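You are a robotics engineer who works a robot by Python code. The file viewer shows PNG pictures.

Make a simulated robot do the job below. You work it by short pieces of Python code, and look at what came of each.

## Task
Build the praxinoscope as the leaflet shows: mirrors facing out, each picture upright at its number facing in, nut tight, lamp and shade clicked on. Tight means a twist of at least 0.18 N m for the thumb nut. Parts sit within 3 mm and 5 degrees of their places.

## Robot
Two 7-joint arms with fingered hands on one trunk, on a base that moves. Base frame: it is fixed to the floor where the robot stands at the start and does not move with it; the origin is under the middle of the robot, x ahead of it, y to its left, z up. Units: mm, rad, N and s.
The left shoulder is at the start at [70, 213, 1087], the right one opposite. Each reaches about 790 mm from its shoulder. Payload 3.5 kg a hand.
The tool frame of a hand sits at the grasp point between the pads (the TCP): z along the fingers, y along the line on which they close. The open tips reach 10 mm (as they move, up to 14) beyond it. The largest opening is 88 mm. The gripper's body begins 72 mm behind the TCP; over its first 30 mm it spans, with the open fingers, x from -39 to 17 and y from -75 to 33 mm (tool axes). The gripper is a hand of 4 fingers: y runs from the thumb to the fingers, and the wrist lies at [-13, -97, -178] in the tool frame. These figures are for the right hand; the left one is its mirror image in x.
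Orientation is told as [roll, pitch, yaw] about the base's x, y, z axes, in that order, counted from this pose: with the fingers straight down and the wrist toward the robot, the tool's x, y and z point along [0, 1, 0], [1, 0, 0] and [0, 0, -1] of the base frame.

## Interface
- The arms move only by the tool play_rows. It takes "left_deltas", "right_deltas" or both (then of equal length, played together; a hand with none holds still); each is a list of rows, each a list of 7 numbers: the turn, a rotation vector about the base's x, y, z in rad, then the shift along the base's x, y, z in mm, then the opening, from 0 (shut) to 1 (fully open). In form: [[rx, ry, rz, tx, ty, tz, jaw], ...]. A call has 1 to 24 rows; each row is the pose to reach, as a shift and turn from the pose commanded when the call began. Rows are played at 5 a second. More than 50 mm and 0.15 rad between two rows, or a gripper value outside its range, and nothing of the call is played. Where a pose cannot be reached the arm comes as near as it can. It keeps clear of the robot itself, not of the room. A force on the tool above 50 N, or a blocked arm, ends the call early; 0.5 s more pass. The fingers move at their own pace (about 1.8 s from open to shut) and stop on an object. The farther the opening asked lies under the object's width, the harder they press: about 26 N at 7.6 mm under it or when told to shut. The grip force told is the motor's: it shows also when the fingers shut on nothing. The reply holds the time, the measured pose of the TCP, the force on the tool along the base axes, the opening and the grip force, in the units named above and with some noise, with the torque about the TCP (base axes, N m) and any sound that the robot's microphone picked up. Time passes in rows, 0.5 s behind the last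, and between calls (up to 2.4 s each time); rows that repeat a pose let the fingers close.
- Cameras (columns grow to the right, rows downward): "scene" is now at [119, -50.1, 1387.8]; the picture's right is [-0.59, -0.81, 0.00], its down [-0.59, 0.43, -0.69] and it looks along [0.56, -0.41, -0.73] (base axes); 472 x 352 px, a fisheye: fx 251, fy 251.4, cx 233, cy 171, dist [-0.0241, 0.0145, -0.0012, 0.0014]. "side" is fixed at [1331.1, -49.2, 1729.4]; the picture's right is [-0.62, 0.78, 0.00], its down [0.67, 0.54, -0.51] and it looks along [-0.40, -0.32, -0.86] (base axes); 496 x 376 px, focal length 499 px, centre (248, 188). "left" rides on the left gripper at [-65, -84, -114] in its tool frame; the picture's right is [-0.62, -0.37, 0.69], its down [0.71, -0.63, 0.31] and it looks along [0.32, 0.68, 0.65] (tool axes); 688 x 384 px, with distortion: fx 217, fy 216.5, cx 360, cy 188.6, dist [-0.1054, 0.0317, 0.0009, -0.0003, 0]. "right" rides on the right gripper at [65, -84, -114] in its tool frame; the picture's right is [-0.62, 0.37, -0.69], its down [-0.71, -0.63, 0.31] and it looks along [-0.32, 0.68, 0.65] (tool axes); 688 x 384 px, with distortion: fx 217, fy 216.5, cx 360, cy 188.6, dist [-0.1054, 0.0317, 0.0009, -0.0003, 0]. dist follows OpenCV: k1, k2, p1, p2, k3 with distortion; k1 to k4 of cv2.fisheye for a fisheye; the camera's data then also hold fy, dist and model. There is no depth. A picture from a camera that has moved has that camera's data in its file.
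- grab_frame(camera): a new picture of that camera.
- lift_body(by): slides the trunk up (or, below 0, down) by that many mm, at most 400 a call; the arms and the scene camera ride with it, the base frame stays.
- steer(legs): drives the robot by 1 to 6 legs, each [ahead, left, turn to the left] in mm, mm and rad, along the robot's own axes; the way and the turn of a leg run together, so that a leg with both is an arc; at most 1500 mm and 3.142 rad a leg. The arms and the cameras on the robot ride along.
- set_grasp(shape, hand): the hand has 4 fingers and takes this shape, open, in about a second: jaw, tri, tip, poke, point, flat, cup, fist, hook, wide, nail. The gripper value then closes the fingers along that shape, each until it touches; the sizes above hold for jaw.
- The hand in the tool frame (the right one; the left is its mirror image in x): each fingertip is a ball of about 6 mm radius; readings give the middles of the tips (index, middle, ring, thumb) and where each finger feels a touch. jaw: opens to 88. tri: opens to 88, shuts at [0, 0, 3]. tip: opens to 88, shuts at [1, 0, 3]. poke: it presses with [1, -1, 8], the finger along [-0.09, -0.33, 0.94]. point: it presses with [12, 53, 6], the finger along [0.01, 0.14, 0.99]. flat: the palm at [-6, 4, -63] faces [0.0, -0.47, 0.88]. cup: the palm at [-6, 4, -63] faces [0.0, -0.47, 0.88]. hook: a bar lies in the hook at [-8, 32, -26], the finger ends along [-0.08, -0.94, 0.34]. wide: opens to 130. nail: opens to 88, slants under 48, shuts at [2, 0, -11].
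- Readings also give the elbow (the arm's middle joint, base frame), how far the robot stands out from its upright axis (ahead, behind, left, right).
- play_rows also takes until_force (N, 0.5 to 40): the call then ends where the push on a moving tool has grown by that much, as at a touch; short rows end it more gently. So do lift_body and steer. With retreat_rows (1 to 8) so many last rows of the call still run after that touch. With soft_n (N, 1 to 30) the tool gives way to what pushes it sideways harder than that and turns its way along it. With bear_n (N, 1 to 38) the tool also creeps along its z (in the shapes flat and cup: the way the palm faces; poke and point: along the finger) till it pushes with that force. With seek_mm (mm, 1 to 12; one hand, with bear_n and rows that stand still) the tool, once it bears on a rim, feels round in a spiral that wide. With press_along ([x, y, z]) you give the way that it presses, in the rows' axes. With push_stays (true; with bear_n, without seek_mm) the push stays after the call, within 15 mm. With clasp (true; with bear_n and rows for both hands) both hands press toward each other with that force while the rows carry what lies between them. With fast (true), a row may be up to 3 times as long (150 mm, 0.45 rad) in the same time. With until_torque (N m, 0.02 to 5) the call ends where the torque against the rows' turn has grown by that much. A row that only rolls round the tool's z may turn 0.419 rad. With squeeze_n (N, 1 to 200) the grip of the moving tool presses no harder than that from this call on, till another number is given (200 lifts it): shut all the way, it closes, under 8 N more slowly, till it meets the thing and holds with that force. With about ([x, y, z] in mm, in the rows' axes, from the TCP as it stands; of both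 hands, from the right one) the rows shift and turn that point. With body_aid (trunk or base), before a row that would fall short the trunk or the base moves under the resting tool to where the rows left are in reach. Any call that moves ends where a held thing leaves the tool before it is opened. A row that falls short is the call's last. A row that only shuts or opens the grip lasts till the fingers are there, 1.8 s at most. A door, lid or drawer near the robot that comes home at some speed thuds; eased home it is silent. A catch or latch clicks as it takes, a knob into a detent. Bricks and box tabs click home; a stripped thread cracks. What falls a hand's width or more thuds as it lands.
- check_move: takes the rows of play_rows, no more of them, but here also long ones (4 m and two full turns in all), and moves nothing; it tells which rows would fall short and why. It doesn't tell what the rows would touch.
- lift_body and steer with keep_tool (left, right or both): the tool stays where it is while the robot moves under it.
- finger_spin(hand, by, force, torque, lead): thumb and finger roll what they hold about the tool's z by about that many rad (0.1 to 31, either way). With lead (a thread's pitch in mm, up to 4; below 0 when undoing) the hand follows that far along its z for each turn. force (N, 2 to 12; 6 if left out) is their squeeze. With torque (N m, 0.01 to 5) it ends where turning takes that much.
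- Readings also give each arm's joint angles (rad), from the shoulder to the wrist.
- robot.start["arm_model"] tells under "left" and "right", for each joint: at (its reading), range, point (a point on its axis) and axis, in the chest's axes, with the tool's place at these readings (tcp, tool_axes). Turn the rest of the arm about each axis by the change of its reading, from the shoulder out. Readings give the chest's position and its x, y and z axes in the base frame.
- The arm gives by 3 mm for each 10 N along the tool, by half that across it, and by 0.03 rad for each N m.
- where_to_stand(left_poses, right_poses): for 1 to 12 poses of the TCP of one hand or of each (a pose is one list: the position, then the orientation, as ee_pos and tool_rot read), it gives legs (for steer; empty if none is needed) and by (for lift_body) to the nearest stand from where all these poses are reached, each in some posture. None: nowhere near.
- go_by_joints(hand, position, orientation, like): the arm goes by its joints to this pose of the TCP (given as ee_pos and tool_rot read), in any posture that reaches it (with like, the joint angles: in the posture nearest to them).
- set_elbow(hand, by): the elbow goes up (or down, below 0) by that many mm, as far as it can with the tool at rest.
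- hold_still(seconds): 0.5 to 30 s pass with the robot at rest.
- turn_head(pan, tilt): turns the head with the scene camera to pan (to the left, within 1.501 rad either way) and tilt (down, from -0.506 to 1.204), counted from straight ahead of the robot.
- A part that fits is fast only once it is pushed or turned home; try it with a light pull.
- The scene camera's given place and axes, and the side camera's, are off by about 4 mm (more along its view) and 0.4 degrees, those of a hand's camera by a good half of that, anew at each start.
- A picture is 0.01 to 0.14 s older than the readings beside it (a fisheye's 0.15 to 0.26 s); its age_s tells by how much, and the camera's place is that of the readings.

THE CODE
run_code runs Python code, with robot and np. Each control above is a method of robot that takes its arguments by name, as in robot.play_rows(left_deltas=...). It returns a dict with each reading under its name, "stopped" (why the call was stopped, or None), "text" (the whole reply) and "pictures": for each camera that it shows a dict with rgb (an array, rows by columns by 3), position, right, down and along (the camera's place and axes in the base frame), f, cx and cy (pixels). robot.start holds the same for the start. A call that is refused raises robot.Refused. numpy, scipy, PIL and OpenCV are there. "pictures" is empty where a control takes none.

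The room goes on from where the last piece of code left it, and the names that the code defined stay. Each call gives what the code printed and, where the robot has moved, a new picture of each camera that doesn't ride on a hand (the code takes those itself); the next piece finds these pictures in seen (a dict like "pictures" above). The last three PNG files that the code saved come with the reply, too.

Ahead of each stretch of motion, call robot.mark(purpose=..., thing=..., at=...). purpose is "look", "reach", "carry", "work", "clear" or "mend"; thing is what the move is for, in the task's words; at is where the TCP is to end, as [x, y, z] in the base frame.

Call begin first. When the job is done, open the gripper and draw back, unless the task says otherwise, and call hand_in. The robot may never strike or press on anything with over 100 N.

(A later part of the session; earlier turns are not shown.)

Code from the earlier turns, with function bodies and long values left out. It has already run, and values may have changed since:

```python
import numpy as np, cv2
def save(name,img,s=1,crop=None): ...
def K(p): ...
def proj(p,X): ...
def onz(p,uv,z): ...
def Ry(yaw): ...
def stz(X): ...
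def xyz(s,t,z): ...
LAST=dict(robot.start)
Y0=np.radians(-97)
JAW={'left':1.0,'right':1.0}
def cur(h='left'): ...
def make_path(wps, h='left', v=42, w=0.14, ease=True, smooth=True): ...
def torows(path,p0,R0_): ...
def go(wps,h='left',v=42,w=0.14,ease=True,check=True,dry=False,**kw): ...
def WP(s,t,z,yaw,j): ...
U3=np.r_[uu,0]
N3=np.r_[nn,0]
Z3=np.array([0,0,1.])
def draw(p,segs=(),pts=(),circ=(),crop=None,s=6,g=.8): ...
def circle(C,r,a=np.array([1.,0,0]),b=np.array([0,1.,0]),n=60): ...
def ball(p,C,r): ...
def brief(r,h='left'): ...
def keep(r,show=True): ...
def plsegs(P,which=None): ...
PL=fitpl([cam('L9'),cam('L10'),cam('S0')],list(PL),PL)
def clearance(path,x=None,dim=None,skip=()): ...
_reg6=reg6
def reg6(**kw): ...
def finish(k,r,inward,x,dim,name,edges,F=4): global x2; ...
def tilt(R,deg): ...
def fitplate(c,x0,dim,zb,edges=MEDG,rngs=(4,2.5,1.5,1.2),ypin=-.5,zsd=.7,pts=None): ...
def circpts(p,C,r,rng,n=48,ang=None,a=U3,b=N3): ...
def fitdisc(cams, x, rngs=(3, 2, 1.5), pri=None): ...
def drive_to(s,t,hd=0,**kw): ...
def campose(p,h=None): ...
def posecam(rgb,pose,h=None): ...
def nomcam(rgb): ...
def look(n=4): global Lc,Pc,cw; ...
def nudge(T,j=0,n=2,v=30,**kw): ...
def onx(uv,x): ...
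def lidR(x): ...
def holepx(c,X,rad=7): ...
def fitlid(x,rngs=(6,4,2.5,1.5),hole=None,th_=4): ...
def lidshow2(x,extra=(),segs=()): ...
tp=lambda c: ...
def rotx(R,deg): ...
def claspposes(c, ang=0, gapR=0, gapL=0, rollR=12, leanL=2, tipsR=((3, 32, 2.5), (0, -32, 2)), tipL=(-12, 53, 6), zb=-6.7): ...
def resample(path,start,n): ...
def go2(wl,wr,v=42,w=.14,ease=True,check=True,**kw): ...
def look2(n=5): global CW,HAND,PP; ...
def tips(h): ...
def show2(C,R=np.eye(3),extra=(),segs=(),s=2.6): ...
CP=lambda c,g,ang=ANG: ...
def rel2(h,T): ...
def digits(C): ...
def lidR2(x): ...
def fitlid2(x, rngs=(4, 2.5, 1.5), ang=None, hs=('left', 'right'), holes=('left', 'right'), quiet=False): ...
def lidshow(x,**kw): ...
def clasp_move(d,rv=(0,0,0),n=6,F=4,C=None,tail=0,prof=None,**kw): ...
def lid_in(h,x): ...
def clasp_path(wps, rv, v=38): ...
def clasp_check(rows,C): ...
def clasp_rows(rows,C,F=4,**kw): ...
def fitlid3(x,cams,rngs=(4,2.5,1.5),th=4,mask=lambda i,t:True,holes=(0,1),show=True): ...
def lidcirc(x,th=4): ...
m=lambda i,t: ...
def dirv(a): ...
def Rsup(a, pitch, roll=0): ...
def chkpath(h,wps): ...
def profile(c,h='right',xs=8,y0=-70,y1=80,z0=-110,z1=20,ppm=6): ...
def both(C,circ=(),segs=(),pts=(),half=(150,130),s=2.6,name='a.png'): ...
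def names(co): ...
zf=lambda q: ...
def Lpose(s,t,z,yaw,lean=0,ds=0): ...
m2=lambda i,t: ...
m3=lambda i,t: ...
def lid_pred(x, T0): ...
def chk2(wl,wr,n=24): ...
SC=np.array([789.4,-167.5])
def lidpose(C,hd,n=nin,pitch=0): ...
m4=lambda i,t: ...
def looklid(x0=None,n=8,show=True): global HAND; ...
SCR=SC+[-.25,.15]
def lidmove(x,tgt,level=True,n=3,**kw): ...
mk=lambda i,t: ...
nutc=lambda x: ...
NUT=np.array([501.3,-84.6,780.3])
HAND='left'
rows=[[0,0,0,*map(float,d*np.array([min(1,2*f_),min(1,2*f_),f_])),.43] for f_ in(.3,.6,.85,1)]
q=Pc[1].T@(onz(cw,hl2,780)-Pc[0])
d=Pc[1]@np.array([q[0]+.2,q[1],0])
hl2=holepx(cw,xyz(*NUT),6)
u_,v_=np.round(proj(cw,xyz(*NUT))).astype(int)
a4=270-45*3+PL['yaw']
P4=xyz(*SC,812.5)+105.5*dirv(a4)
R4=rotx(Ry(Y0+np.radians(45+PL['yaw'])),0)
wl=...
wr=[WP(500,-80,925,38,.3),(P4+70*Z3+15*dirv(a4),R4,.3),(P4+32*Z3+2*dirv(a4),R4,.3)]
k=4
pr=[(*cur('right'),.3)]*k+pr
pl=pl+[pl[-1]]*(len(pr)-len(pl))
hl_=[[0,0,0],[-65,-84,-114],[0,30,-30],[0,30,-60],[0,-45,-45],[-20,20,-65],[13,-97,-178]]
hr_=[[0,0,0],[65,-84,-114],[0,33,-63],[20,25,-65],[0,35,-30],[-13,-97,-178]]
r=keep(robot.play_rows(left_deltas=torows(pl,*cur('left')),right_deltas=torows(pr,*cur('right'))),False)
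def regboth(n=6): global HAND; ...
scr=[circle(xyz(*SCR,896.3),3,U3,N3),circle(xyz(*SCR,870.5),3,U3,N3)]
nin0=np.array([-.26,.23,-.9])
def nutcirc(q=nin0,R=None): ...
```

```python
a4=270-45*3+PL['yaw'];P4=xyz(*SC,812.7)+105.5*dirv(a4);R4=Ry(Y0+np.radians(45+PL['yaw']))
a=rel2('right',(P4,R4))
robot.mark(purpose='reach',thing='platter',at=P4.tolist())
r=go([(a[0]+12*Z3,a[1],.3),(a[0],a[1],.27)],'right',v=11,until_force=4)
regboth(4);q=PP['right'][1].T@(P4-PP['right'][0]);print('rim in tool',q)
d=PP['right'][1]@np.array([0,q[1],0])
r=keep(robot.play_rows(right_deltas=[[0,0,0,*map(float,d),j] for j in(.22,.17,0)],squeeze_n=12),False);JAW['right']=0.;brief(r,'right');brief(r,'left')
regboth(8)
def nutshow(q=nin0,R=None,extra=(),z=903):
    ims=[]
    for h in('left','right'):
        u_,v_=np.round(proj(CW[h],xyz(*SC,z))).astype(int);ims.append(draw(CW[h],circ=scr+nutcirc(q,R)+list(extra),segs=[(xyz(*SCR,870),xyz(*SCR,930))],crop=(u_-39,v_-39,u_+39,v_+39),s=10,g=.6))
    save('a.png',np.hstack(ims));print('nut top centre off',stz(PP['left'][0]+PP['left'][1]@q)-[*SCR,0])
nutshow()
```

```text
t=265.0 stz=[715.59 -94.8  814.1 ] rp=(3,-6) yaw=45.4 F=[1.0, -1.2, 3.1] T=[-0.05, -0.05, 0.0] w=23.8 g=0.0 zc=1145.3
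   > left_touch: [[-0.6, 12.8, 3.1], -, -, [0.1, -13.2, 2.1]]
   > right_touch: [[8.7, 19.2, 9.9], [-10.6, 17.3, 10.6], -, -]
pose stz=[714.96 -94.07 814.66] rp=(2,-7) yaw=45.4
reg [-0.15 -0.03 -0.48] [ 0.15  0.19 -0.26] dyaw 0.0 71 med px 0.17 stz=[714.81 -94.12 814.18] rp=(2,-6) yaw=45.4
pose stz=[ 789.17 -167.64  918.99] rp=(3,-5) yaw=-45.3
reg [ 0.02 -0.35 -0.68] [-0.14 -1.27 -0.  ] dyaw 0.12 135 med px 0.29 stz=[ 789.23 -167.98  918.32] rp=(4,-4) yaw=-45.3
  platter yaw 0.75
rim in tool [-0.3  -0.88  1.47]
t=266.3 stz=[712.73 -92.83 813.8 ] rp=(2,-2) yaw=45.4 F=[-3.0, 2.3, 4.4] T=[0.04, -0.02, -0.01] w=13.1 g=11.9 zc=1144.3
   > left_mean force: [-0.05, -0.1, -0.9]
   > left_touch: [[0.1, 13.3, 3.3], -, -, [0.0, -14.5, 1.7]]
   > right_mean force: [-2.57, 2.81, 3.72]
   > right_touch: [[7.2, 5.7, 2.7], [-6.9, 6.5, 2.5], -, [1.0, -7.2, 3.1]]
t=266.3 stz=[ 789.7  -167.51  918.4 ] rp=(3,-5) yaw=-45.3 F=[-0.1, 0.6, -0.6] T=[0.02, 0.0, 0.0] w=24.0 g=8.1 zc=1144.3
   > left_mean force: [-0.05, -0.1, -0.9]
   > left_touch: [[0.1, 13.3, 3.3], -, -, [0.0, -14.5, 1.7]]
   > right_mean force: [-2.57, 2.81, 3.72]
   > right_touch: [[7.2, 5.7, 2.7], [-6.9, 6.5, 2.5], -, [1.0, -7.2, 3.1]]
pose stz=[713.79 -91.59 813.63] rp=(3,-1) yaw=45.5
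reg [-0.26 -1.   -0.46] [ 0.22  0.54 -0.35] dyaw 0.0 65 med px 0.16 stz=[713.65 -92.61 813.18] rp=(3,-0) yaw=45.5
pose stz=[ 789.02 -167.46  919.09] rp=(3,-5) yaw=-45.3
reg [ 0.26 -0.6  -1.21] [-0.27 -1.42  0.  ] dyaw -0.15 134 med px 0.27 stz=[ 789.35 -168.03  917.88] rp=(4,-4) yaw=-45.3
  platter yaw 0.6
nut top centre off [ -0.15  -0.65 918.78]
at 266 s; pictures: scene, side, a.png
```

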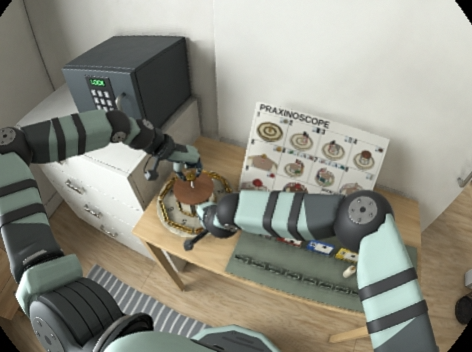

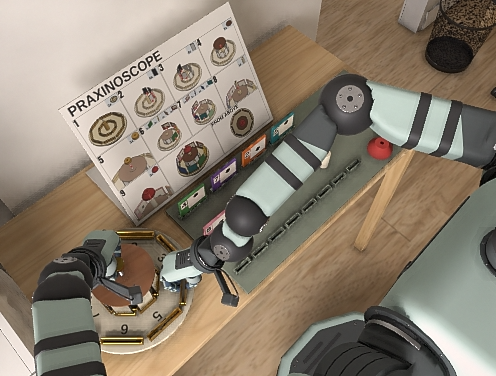

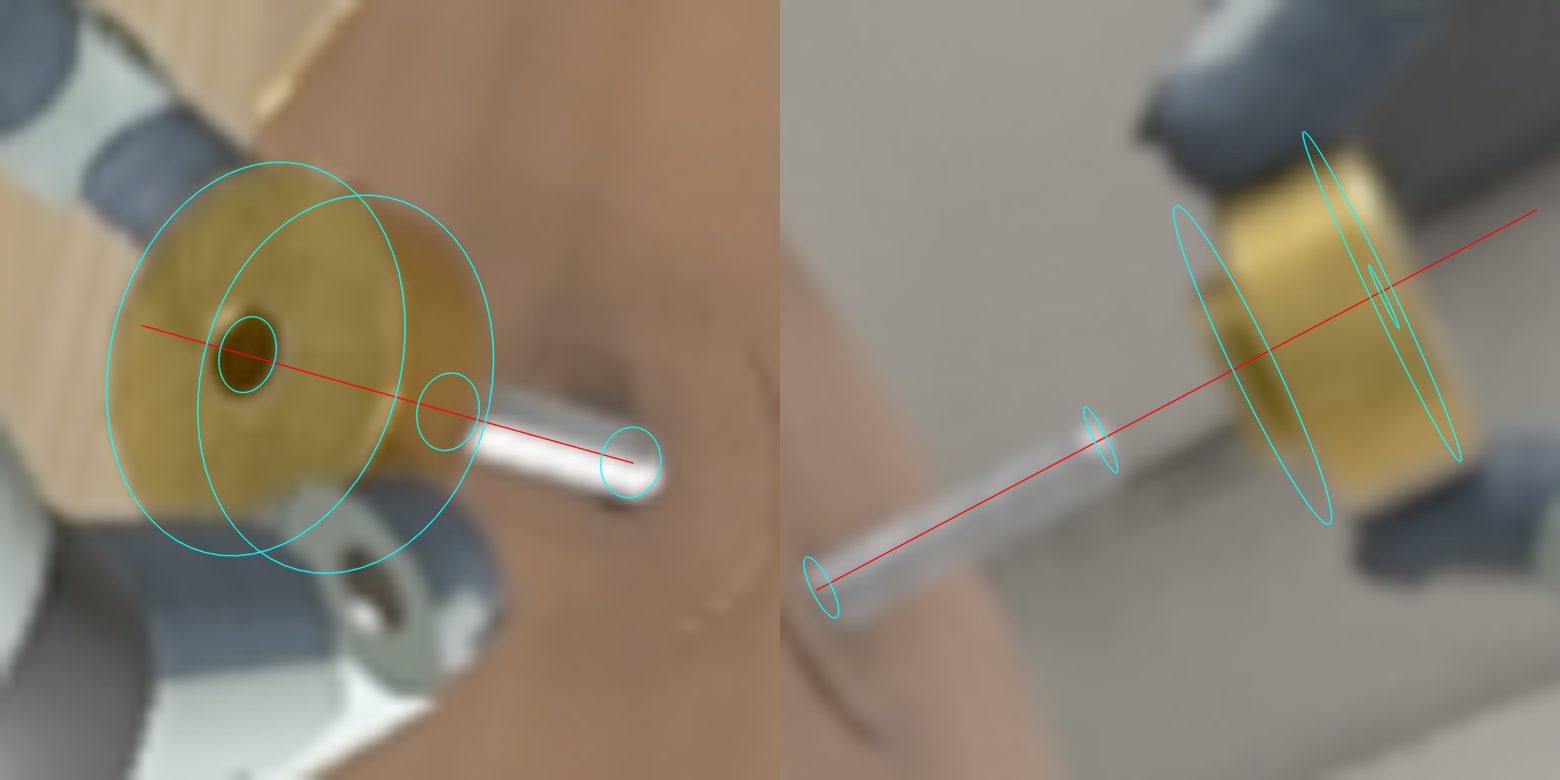

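```python
dl=xyz(.15,.65,-8.3)-xyz(0,0,0);dr=.7*dirv(135)+.7*Z3
robot.mark(purpose='carry',thing='thumb nut',at=(cur('left')[0]+dl-6*Z3).tolist())
r=keep(robot.play_rows(left_deltas=[[0,0,0,*map(float,dl*f_),0.] for f_ in(.4,.8,1)],right_deltas=[[0,0,0,*map(float,dr*f_),0.] for f_ in(.4,.8,1)]),False);brief(r,'left');brief(r,'right')
regboth(8);nutshow(z=898)
```

```text
t=267.2 stz=[ 788.71 -166.02  910.5 ] rp=(1,-5) yaw=-45.3 F=[-0.6, -0.6, -1.3] T=[-0.02, 0.02, 0.01] w=24.0 g=8.3 zc=1144.3
   > left_touch: [[0.2, 13.0, 2.8], -, -, [-0.1, -13.5, 2.0]]
   > right_touch: [[6.5, 5.5, 2.8], [-7.1, 5.4, 1.9], -, [0.3, -5.9, 1.7]]
t=267.2 stz=[712.5  -92.66 814.  ] rp=(2,-2) yaw=45.4 F=[-0.9, 1.8, 2.9] T=[-0.02, 0.01, 0.0] w=12.4 g=11.9 zc=1144.3
   > left_touch: [[0.2, 13.0, 2.8], -, -, [-0.1, -13.5, 2.0]]
   > right_touch: [[6.5, 5.5, 2.8], [-7.1, 5.4, 1.9], -, [0.3, -5.9, 1.7]]
pose stz=[713.56 -91.48 813.84] rp=(3,-1) yaw=45.5
reg [-0.2  -0.94 -0.37] [ 0.28  0.56 -0.46] dyaw 0.0 71 med px 0.16 stz=[713.47 -92.44 813.46] rp=(3,-1) yaw=45.5
pose stz=[ 789.14 -166.63  911.7 ] rp=(2,-5) yaw=-45.3
reg [ 0.23 -0.64 -1.44] [ 0.15 -0.56  0.  ] dyaw -0.11 101 med px 0.14 stz=[ 789.45 -167.24  910.27] rp=(2,-4) yaw=-45.3
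  platter yaw 0.49
nut top centre off [ -0.04   0.13 911.17]
at 267 s; pictures: scene, side, a.png
```

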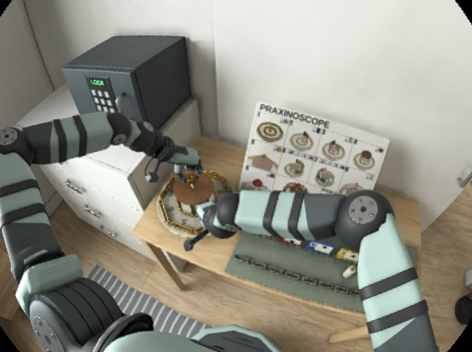

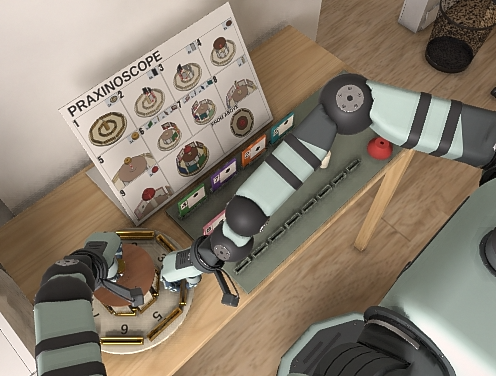

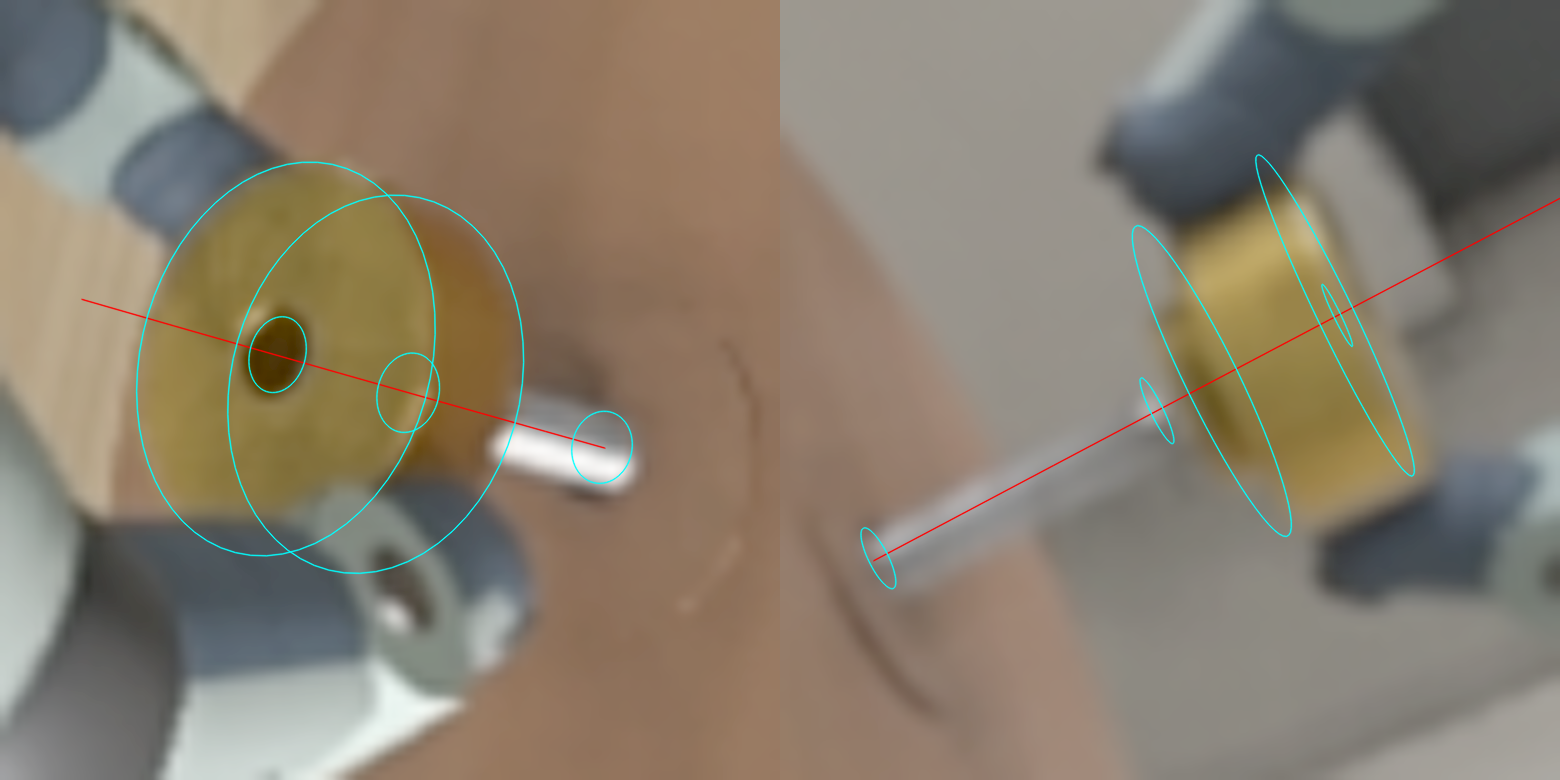

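```python
zs=[1.5,3,4.5,6,8,10,12.5,15,17.5,20,22,24,26]
r=keep(robot.play_rows(left_deltas=[[0,0,0,0,0,-z,0.] for z in zs],until_force=2.5),False);brief(r,'left');brief(r,'right')
regboth(8);nutshow(z=895)
```

```text
STOPPED: stopped in row 13 (left hand): the force on the tool changed by as much as was asked; the commanded pose now lies on the row's line, as far along as the tool got
t=270.6 stz=[ 790.89 -168.17  885.7 ] rp=(1,-5) yaw=-45.3 F=[2.2, 0.3, 1.5] T=[-0.02, -0.01, 0.0] w=23.1 g=7.7 zc=1145.0
   > left_touch: [[0.2, 12.9, 3.2], -, -, [-0.3, -14.4, 1.3]]
   > right_touch: [[7.6, 7.1, 3.1], [-8.5, 5.5, 0.5], -, [1.6, -5.2, 1.2]]
   > stopped in row 13 (left hand): the force on the tool changed by as much as was asked; the commanded pose now lies on the row's line, as far along as the tool got
t=270.6 stz=[712.19 -92.6  814.  ] rp=(0,-2) yaw=45.4 F=[0.5, 1.3, 0.1] T=[-0.01, -0.01, 0.07] w=13.5 g=11.8 zc=1145.0
   > left_touch: [[0.2, 12.9, 3.2], -, -, [-0.3, -14.4, 1.3]]
   > right_touch: [[7.6, 7.1, 3.1], [-8.5, 5.5, 0.5], -, [1.6, -5.2, 1.2]]
   > stopped in row 13 (left hand): the force on the tool changed by as much as was asked; the commanded pose now lies on the row's line, as far along as the tool got
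pose stz=[713.3  -91.36 813.84] rp=(2,-1) yaw=45.5
reg [-0.34 -0.9  -0.2 ] [ 0.23  0.44 -0.3 ] dyaw -0.0 71 med px 0.17 stz=[713.08 -92.29 813.64] rp=(2,-1) yaw=45.5
pose stz=[ 789.49 -168.19  886.47] rp=(2,-5) yaw=-45.2
reg [-0.04  0.11 -1.18] [ 0.21 -0.21 -0.  ] dyaw 0.01 88 med px 0.07 stz=[ 789.43 -168.09  885.29] rp=(2,-4) yaw=-45.2
  platter yaw 0.5
nut top centre off [ -0.06  -0.71 886.19]
at 271 s; pictures: scene, side, a.png
```

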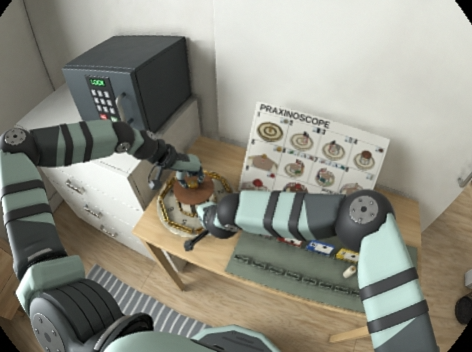

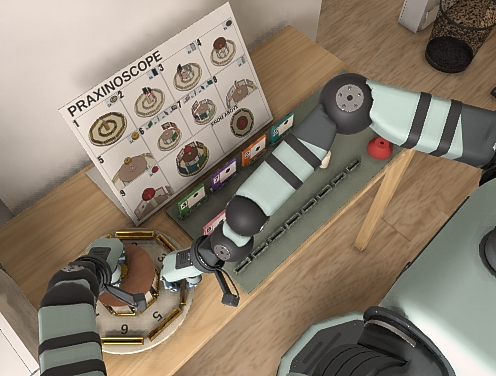

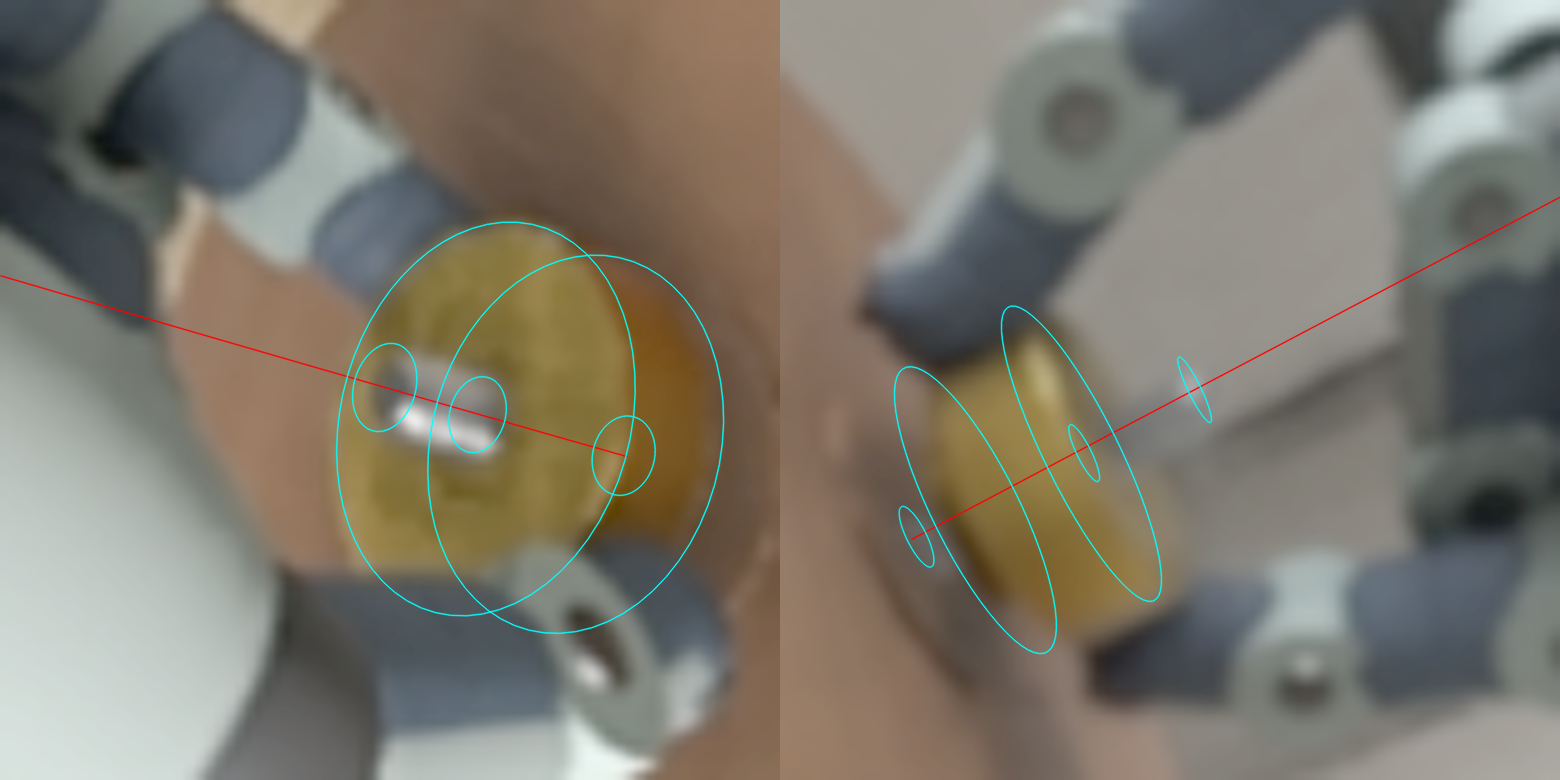

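```python
robot.mark(purpose='work',thing='thumb nut',at=(cur('left')[0]-3.5*Z3).tolist())
r=keep(robot.finger_spin(hand='left',by=12.5,force=6,torque=0.25,lead=1.0),False);brief(r,'left');brief(r,'right');print(r['left_fingertips'])
regboth(8);nutshow(z=890)
```

```text
t=312.4 stz=[ 788.34 -166.26  885.1 ] rp=(3,-5) yaw=-45.3 F=[-0.9, 0.5, -0.5] T=[0.04, -0.03, -0.01] w=31.5 g=0.2 zc=1145.1
   > right_touch: [[6.9, 5.8, 2.6], [-7.0, 6.1, 1.8], -, [0.4, -5.3, 1.3]]
   > fingers rolled: 12.462
   > strokes: 21
t=312.4 stz=[712.39 -92.57 814.3 ] rp=(0,-2) yaw=45.4 F=[0.0, 0.5, 1.6] T=[-0.01, 0.01, 0.01] w=10.7 g=11.8 zc=1145.1
   > right_touch: [[6.9, 5.8, 2.6], [-7.0, 6.1, 1.8], -, [0.4, -5.3, 1.3]]
   > fingers rolled: 12.462
   > strokes: 21
[[-0.2, 21.4, 3.6], [7.5, -3.2, -41.7], [21.1, -3.7, -51.1], [1.0, -21.3, 2.3]]
pose stz=[713.48 -91.34 814.14] rp=(2,-1) yaw=45.5
reg [-0.23 -0.92 -0.37] [ 0.19  0.42 -0.36] dyaw 0.0 66 med px 0.2 stz=[713.37 -92.28 813.77] rp=(2,-1) yaw=45.5
pose stz=[ 788.68 -166.54  884.93] rp=(2,-5) yaw=-45.3
reg [ 0.45 -1.18 -1.39] [-0.06 -0.37  0.  ] dyaw -0.33 86 med px 0.08 stz=[ 789.28 -167.66  883.54] rp=(3,-5) yaw=-45.3
  platter yaw 0.17
nut top centre off [ -0.22  -0.28 884.44]
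at 312 s; pictures: scene, side, a.png
```

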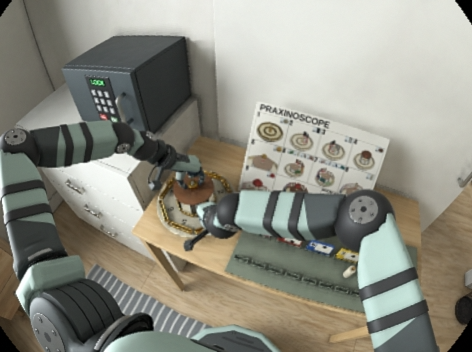

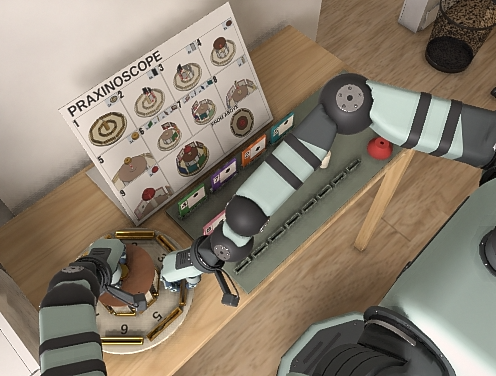

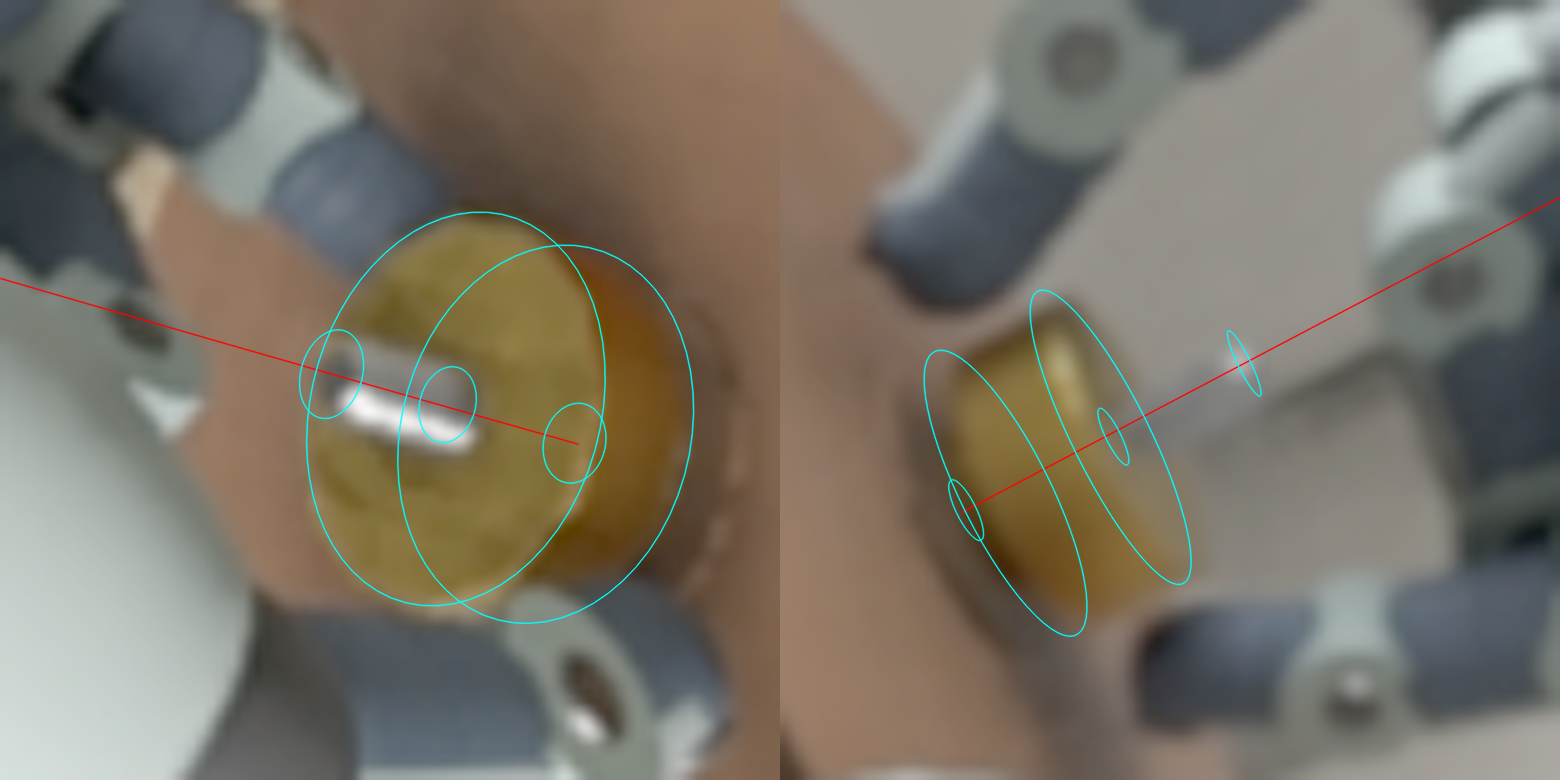

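```python
IMR1=CW['right']['rgb'].copy()
r=keep(robot.finger_spin(hand='left',by=12.5,force=6,torque=0.25,lead=1.0),False);brief(r,'left');brief(r,'right');print(r['left_fingertips'])
regboth(8);nutshow(z=890)
```

```text
t=364.1 stz=[ 789.43 -166.94  884.2 ] rp=(1,-5) yaw=-45.3 F=[0.0, 0.3, 0.3] T=[-0.02, 0.0, 0.0] w=32.4 g=0.0 zc=1145.1
   > left_mean force: [-0.52, -0.27, 0.18]
   > right_mean force: [-0.38, 1.43, 1.95]
   > right_touch: [[6.4, 7.8, 5.3], [-6.7, 5.6, 2.3], -, [0.9, -5.7, 1.9]]
   > fingers rolled: 12.462
   > strokes: 25
t=364.1 stz=[712.48 -92.46 814.2 ] rp=(3,-3) yaw=45.6 F=[0.1, 1.4, 1.8] T=[-0.02, -0.04, 0.04] w=11.4 g=12.2 zc=1145.1
   > left_mean force: [-0.52, -0.27, 0.18]
   > right_mean force: [-0.38, 1.43, 1.95]
   > right_touch: [[6.4, 7.8, 5.3], [-6.7, 5.6, 2.3], -, [0.9, -5.7, 1.9]]
   > fingers rolled: 12.462
   > strokes: 25
[[-1.3, 22.6, 2.9], [6.9, -1.9, -42.5], [20.8, -6.4, -48.8], [0.0, -23.3, 1.5]]
pose stz=[713.54 -91.25 814.01] rp=(3,-2) yaw=45.6
reg [-0.37 -0.93 -0.36] [ 0.2   0.45 -0.47] dyaw 0.0 64 med px 0.19 stz=[713.28 -92.23 813.65] rp=(3,-2) yaw=45.6
pose stz=[ 789.45 -167.45  884.01] rp=(1,-6) yaw=-45.2
reg [ 0.24 -0.22 -1.74] [-0.09 -0.44  0.  ] dyaw -0.25 87 med px 0.13 stz=[ 789.71 -167.64  882.27] rp=(2,-5) yaw=-45.2
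  platter yaw -0.08
nut top centre off [  0.21  -0.26 883.17]
at 364 s; pictures: scene, side, a.png
```

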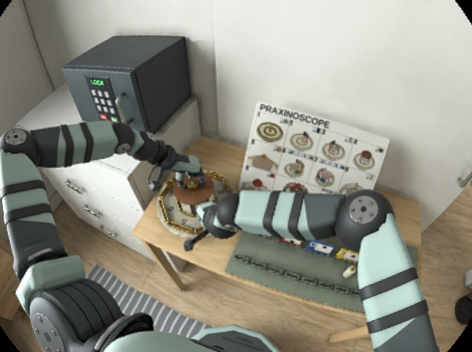

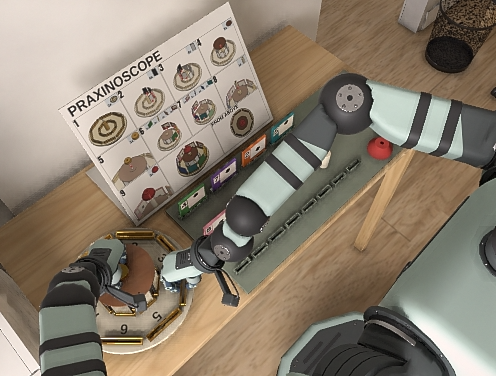

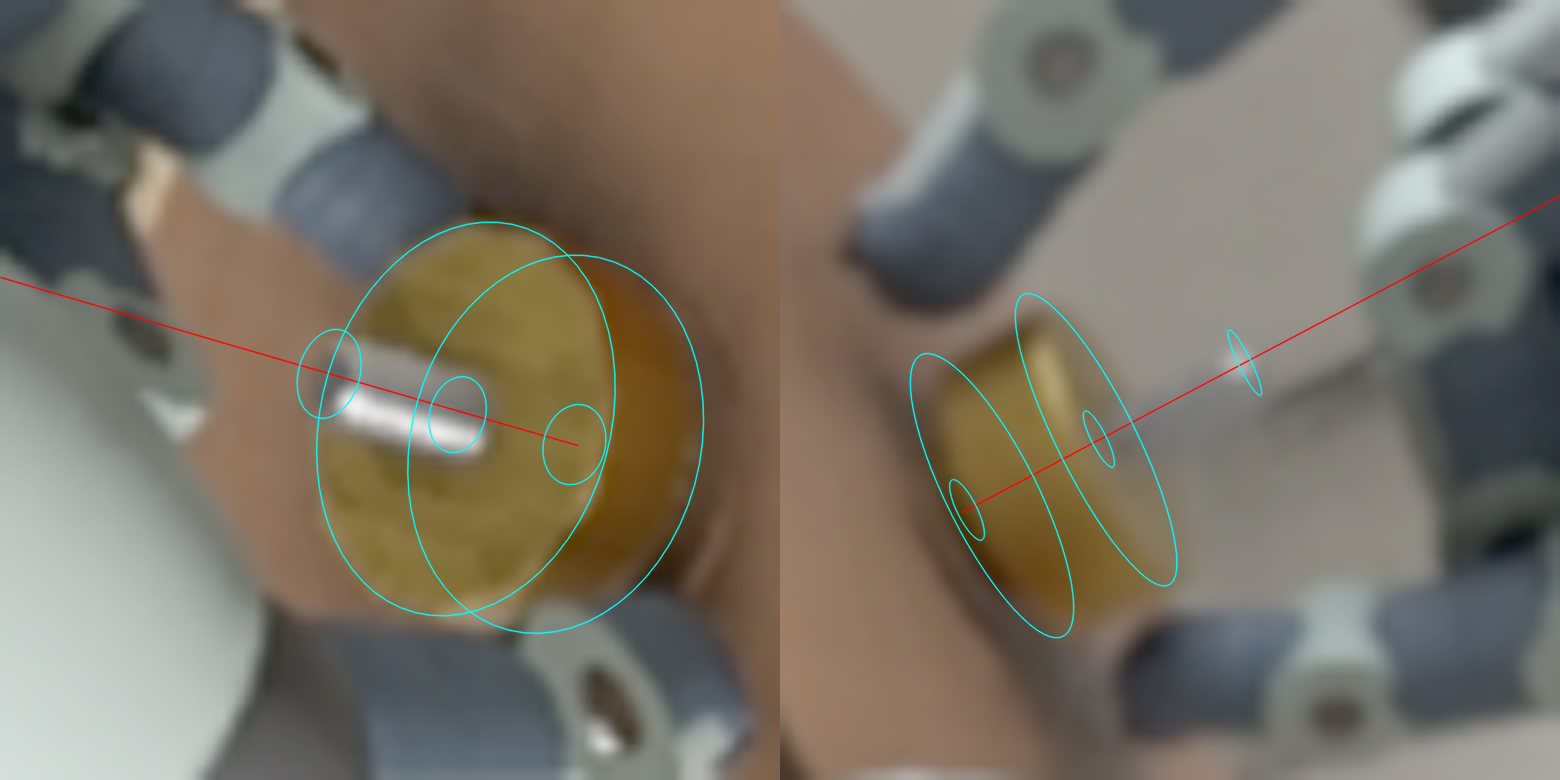

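```python
print([l for l in r['text'].split('\n') if not any(k in l for k in('ee_pos','tool_rot','joint','elbow','chest','finger','trunk','stands'))])
IMR2=CW['right']['rgb'].copy()
r=keep(robot.finger_spin(hand='left',by=5,force=10,torque=0.25,lead=1.0),False);brief(r,'left');brief(r,'right');print(r['left_fingertips'])
regboth(8);nutshow(z=890)
```

```text
['time_s: 364.1', 'left_contact_force: [0.0, 0.3, 0.3]', 'left_mean force: [-0.52, -0.27, 0.18]', 'left_torque: [-0.02, 0.0, 0.0]', 'left_grip_width: 32.4', 'left_grasp_force: 0.0', 'left_shape: tip', 'right_contact_force: [0.1, 1.4, 1.8]', 'right_mean force: [-0.38, 1.43, 1.95]', 'right_torque: [-0.02, -0.04, 0.04]', 'right_grip_width: 11.4', 'right_grasp_force: 12.2', 'right_shape: tri', 'right_touch: [[6.4, 7.8, 5.3], [-6.7, 5.6, 2.3], -, [0.9, -5.7, 1.9]]', 'robot x, y, heading: [984.6, 100.7, -1.668]', 'head pan, tilt: [0.351, 0.85]', 'strokes: 25']
t=391.8 stz=[ 798.89 -158.62  886.  ] rp=(5,-4) yaw=179.5 F=[-1.1, -0.8, 0.6] T=[-0.01, -0.01, 0.02] w=31.5 g=0.0 zc=1143.8
   > left_mean force: [2.14, 0.22, 0.15]
   > left_touch: [-, -, -, [1.9, -20.8, 3.0]]
   > right_mean force: [-0.64, 0.62, 2.04]
   > right_touch: [[8.1, 6.2, 3.3], [-7.7, 6.4, 2.2], -, [1.5, -7.0, 4.4]]
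   > fingers rolled: 4.992
   > strokes: 8
t=391.8 stz=[712.29 -93.39 813.5 ] rp=(2,-2) yaw=45.5 F=[-1.6, -0.1, 3.2] T=[0.06, -0.02, 0.04] w=10.7 g=12.0 zc=1143.8
   > left_mean force: [2.14, 0.22, 0.15]
   > left_touch: [-, -, -, [1.9, -20.8, 3.0]]
   > right_mean force: [-0.64, 0.62, 2.04]
   > right_touch: [[8.1, 6.2, 3.3], [-7.7, 6.4, 2.2], -, [1.5, -7.0, 4.4]]
   > fingers rolled: 4.992
   > strokes: 8
[[0.1, 23.2, 3.9], [8.0, -2.9, -40.2], [20.9, -6.6, -46.3], [-0.1, -24.8, 3.1]]
pose stz=[712.39 -92.9  814.22] rp=(2,-1) yaw=45.5
reg [ 0.21  0.23 -0.25] [ 0.11  0.01 -0.25] dyaw 0.0 66 med px 0.24 stz=[712.57 -92.65 813.96] rp=(3,-0) yaw=45.5
pose stz=[ 799.43 -158.48  885.56] rp=(4,-3) yaw=179.5
reg [-0.88 -0.25 -0.62] [ 0.11  0.47 -0.03] dyaw 0.95 105 med px 0.14 stz=[ 798.59 -158.84  884.94] rp=(5,-3) yaw=179.5
  platter yaw 0.87
nut top centre off [  9.71   8.74 885.84]
at 392 s; pictures: scene, side, a.png
```

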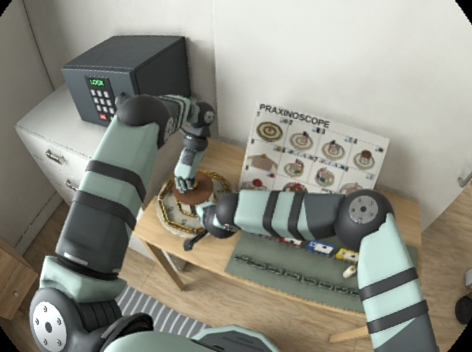

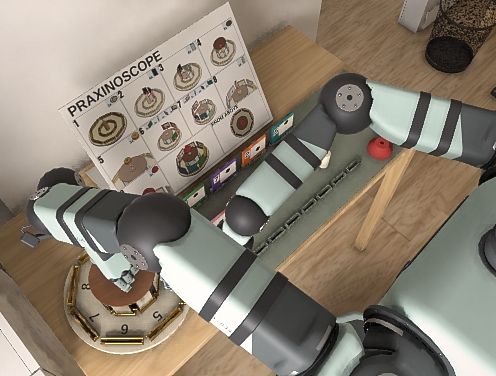

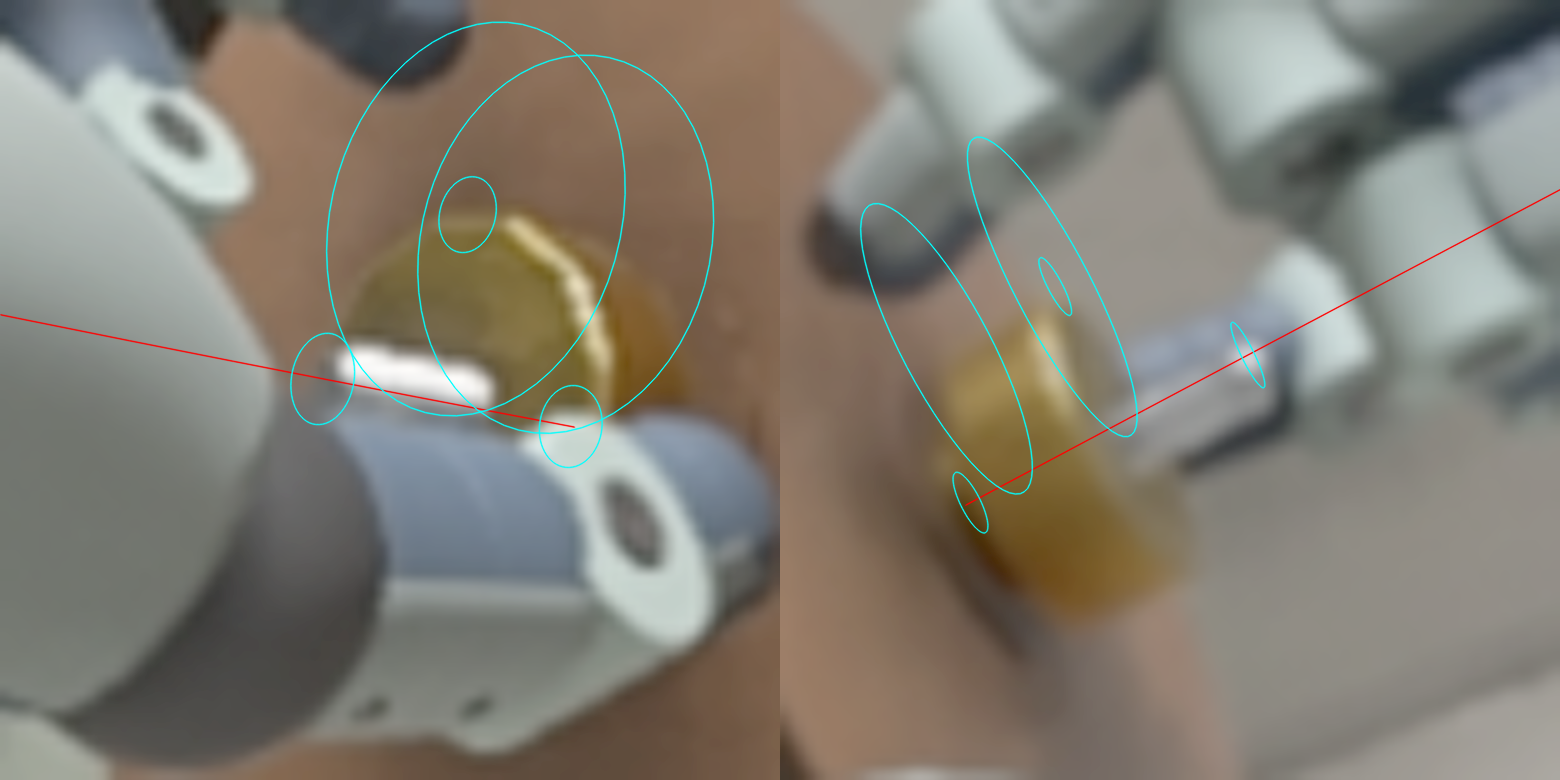

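```python
JAW['left']=.37
p,R=cur('left');d=xyz(*SCR,908)-PP['left'][0]
robot.mark(purpose='mend',thing='thumb nut',at=(p+d).tolist())
r=keep(robot.play_rows(left_deltas=[[0,0,0,*map(float,d*np.array([a,a,b])),.45] for a,b in((.1,.3),(.4,.7),(.85,.95),(1,1))]),False);brief(r,'left')
r=keep(robot.set_grasp(shape='tri',hand='left'),False);JAW['left']=1.
ang=np.radians(180.5-35);fs=[.08,.22,.37,.52,.67,.82,.94,1]
rows=[[0,0,float(ang*f_),0,0,0,j] for f_,j in zip(fs,(.9,.8,.7,.6,.5,.48,.48,.48))]
print(robot.check_move(left_deltas=rows)['text'].split('\n')[0])
```

```text
t=393.1 stz=[ 789.39 -167.45  909.1 ] rp=(5,-4) yaw=179.5 F=[-0.5, 0.5, 0.0] T=[-0.01, -0.01, 0.01] w=39.2 g=0.0 zc=1143.8
   > right_touch: [[7.2, 6.1, 3.4], [-7.7, 6.5, 1.5], -, [1.1, -7.3, 3.1]]
every row is in reach
at 394 s; pictures: scene, side
```

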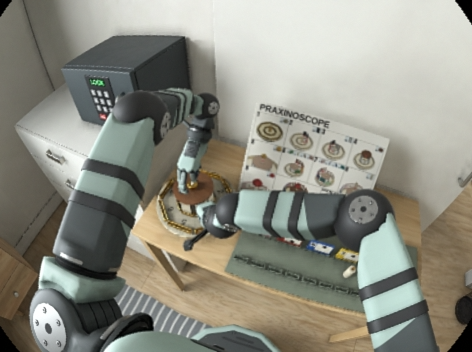

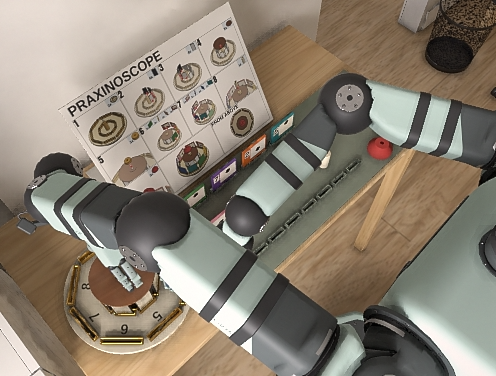

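```python
w_=np.r_[.4,.8,np.ones(8),.7,.3];fs=np.cumsum(w_)/w_.sum()
rows=[[0,0,float(ang*f_),0,0,0,float(max(.47,.9-.1*i))] for i,f_ in enumerate(fs)]
r=keep(robot.play_rows(left_deltas=rows),False);JAW['left']=.47;brief(r,'left')
regboth(5)
Rn=Ry(Y0+np.radians(-35));Tn=(xyz(*SCR,882.0)-Rn@[0,.3,0],Rn);a=rel2('left',Tn)
robot.mark(purpose='reach',thing='thumb nut',at=Tn[0].tolist())
r=go([(a[0]+12*Z3,a[1],.47),(a[0],a[1],.45)],'left',v=9,until_force=3)
regboth(5);print(PP['left'][1].T@(xyz(*SCR,882.8)-PP['left'][0]),LAST['left_fingertips'])
nutshow(q=PP['left'][1].T@(xyz(*SCR,882.8)-PP['left'][0]),z=885)
```

```text
t=397.1 stz=[ 789.98 -166.47  908.9 ] rp=(-4,4) yaw=-34.9 F=[-0.5, -0.2, 0.0] T=[0.01, 0.0, -0.01] w=41.3 g=0.1 zc=1145.5
   > right_touch: [[6.6, 6.3, 4.7], [-6.6, 6.3, 2.6], -, [0.8, -5.4, 2.6]]
pose stz=[712.7  -92.53 813.88] rp=(2,-1) yaw=45.5
reg [ 0.38  0.07 -0.22] [0.12 0.21 0.59] dyaw -0.0 66 med px 0.21 stz=[713.06 -92.42 813.66] rp=(2,-1) yaw=45.6
pose stz=[ 790.12 -165.42  909.51] rp=(-3,3) yaw=-34.9
reg [ 0.26 -1.3  -1.82] [-0.48 -1.15  0.01] dyaw -0.58 129 med px 0.29 stz=[ 790.54 -166.68  907.69] rp=(-2,4) yaw=-34.9
  platter yaw 0.29
t=398.6 stz=[ 787.58 -166.66  884.5 ] rp=(5,0) yaw=-35.1 F=[0.5, -0.1, -0.5] T=[-0.02, 0.02, 0.01] w=40.2 g=0.1 zc=1145.5
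   > right_touch: [[6.7, 7.4, 4.7], [-7.4, 6.7, 1.6], -, [1.3, -6.1, 2.4]]
pose stz=[712.61 -92.62 814.01] rp=(2,-3) yaw=45.5
reg [ 0.59  0.03 -0.33] [0.16 0.36 0.15] dyaw 0.0 65 med px 0.18 stz=[713.2  -92.52 813.68] rp=(2,-2) yaw=45.5
pose stz=[ 787.98 -166.19  884.54] rp=(4,-1) yaw=-35.1
reg [ 0.23 -0.95 -1.8 ] [-0.07 -0.58 -0.  ] dyaw -0.18 81 med px 0.17 stz=[ 788.33 -167.11  882.74] rp=(5,-1) yaw=-35.1
  platter yaw 0.11
[ 0.81 -0.27 -0.06] [[-7.0, 26.2, 2.6], [6.6, 25.5, 3.1], [20.9, -6.6, -46.3], [0.4, -26.8, 2.6]]
nut top centre off [ -0.   -0.  882.8]
at 399 s; pictures: scene, side, a.png
```

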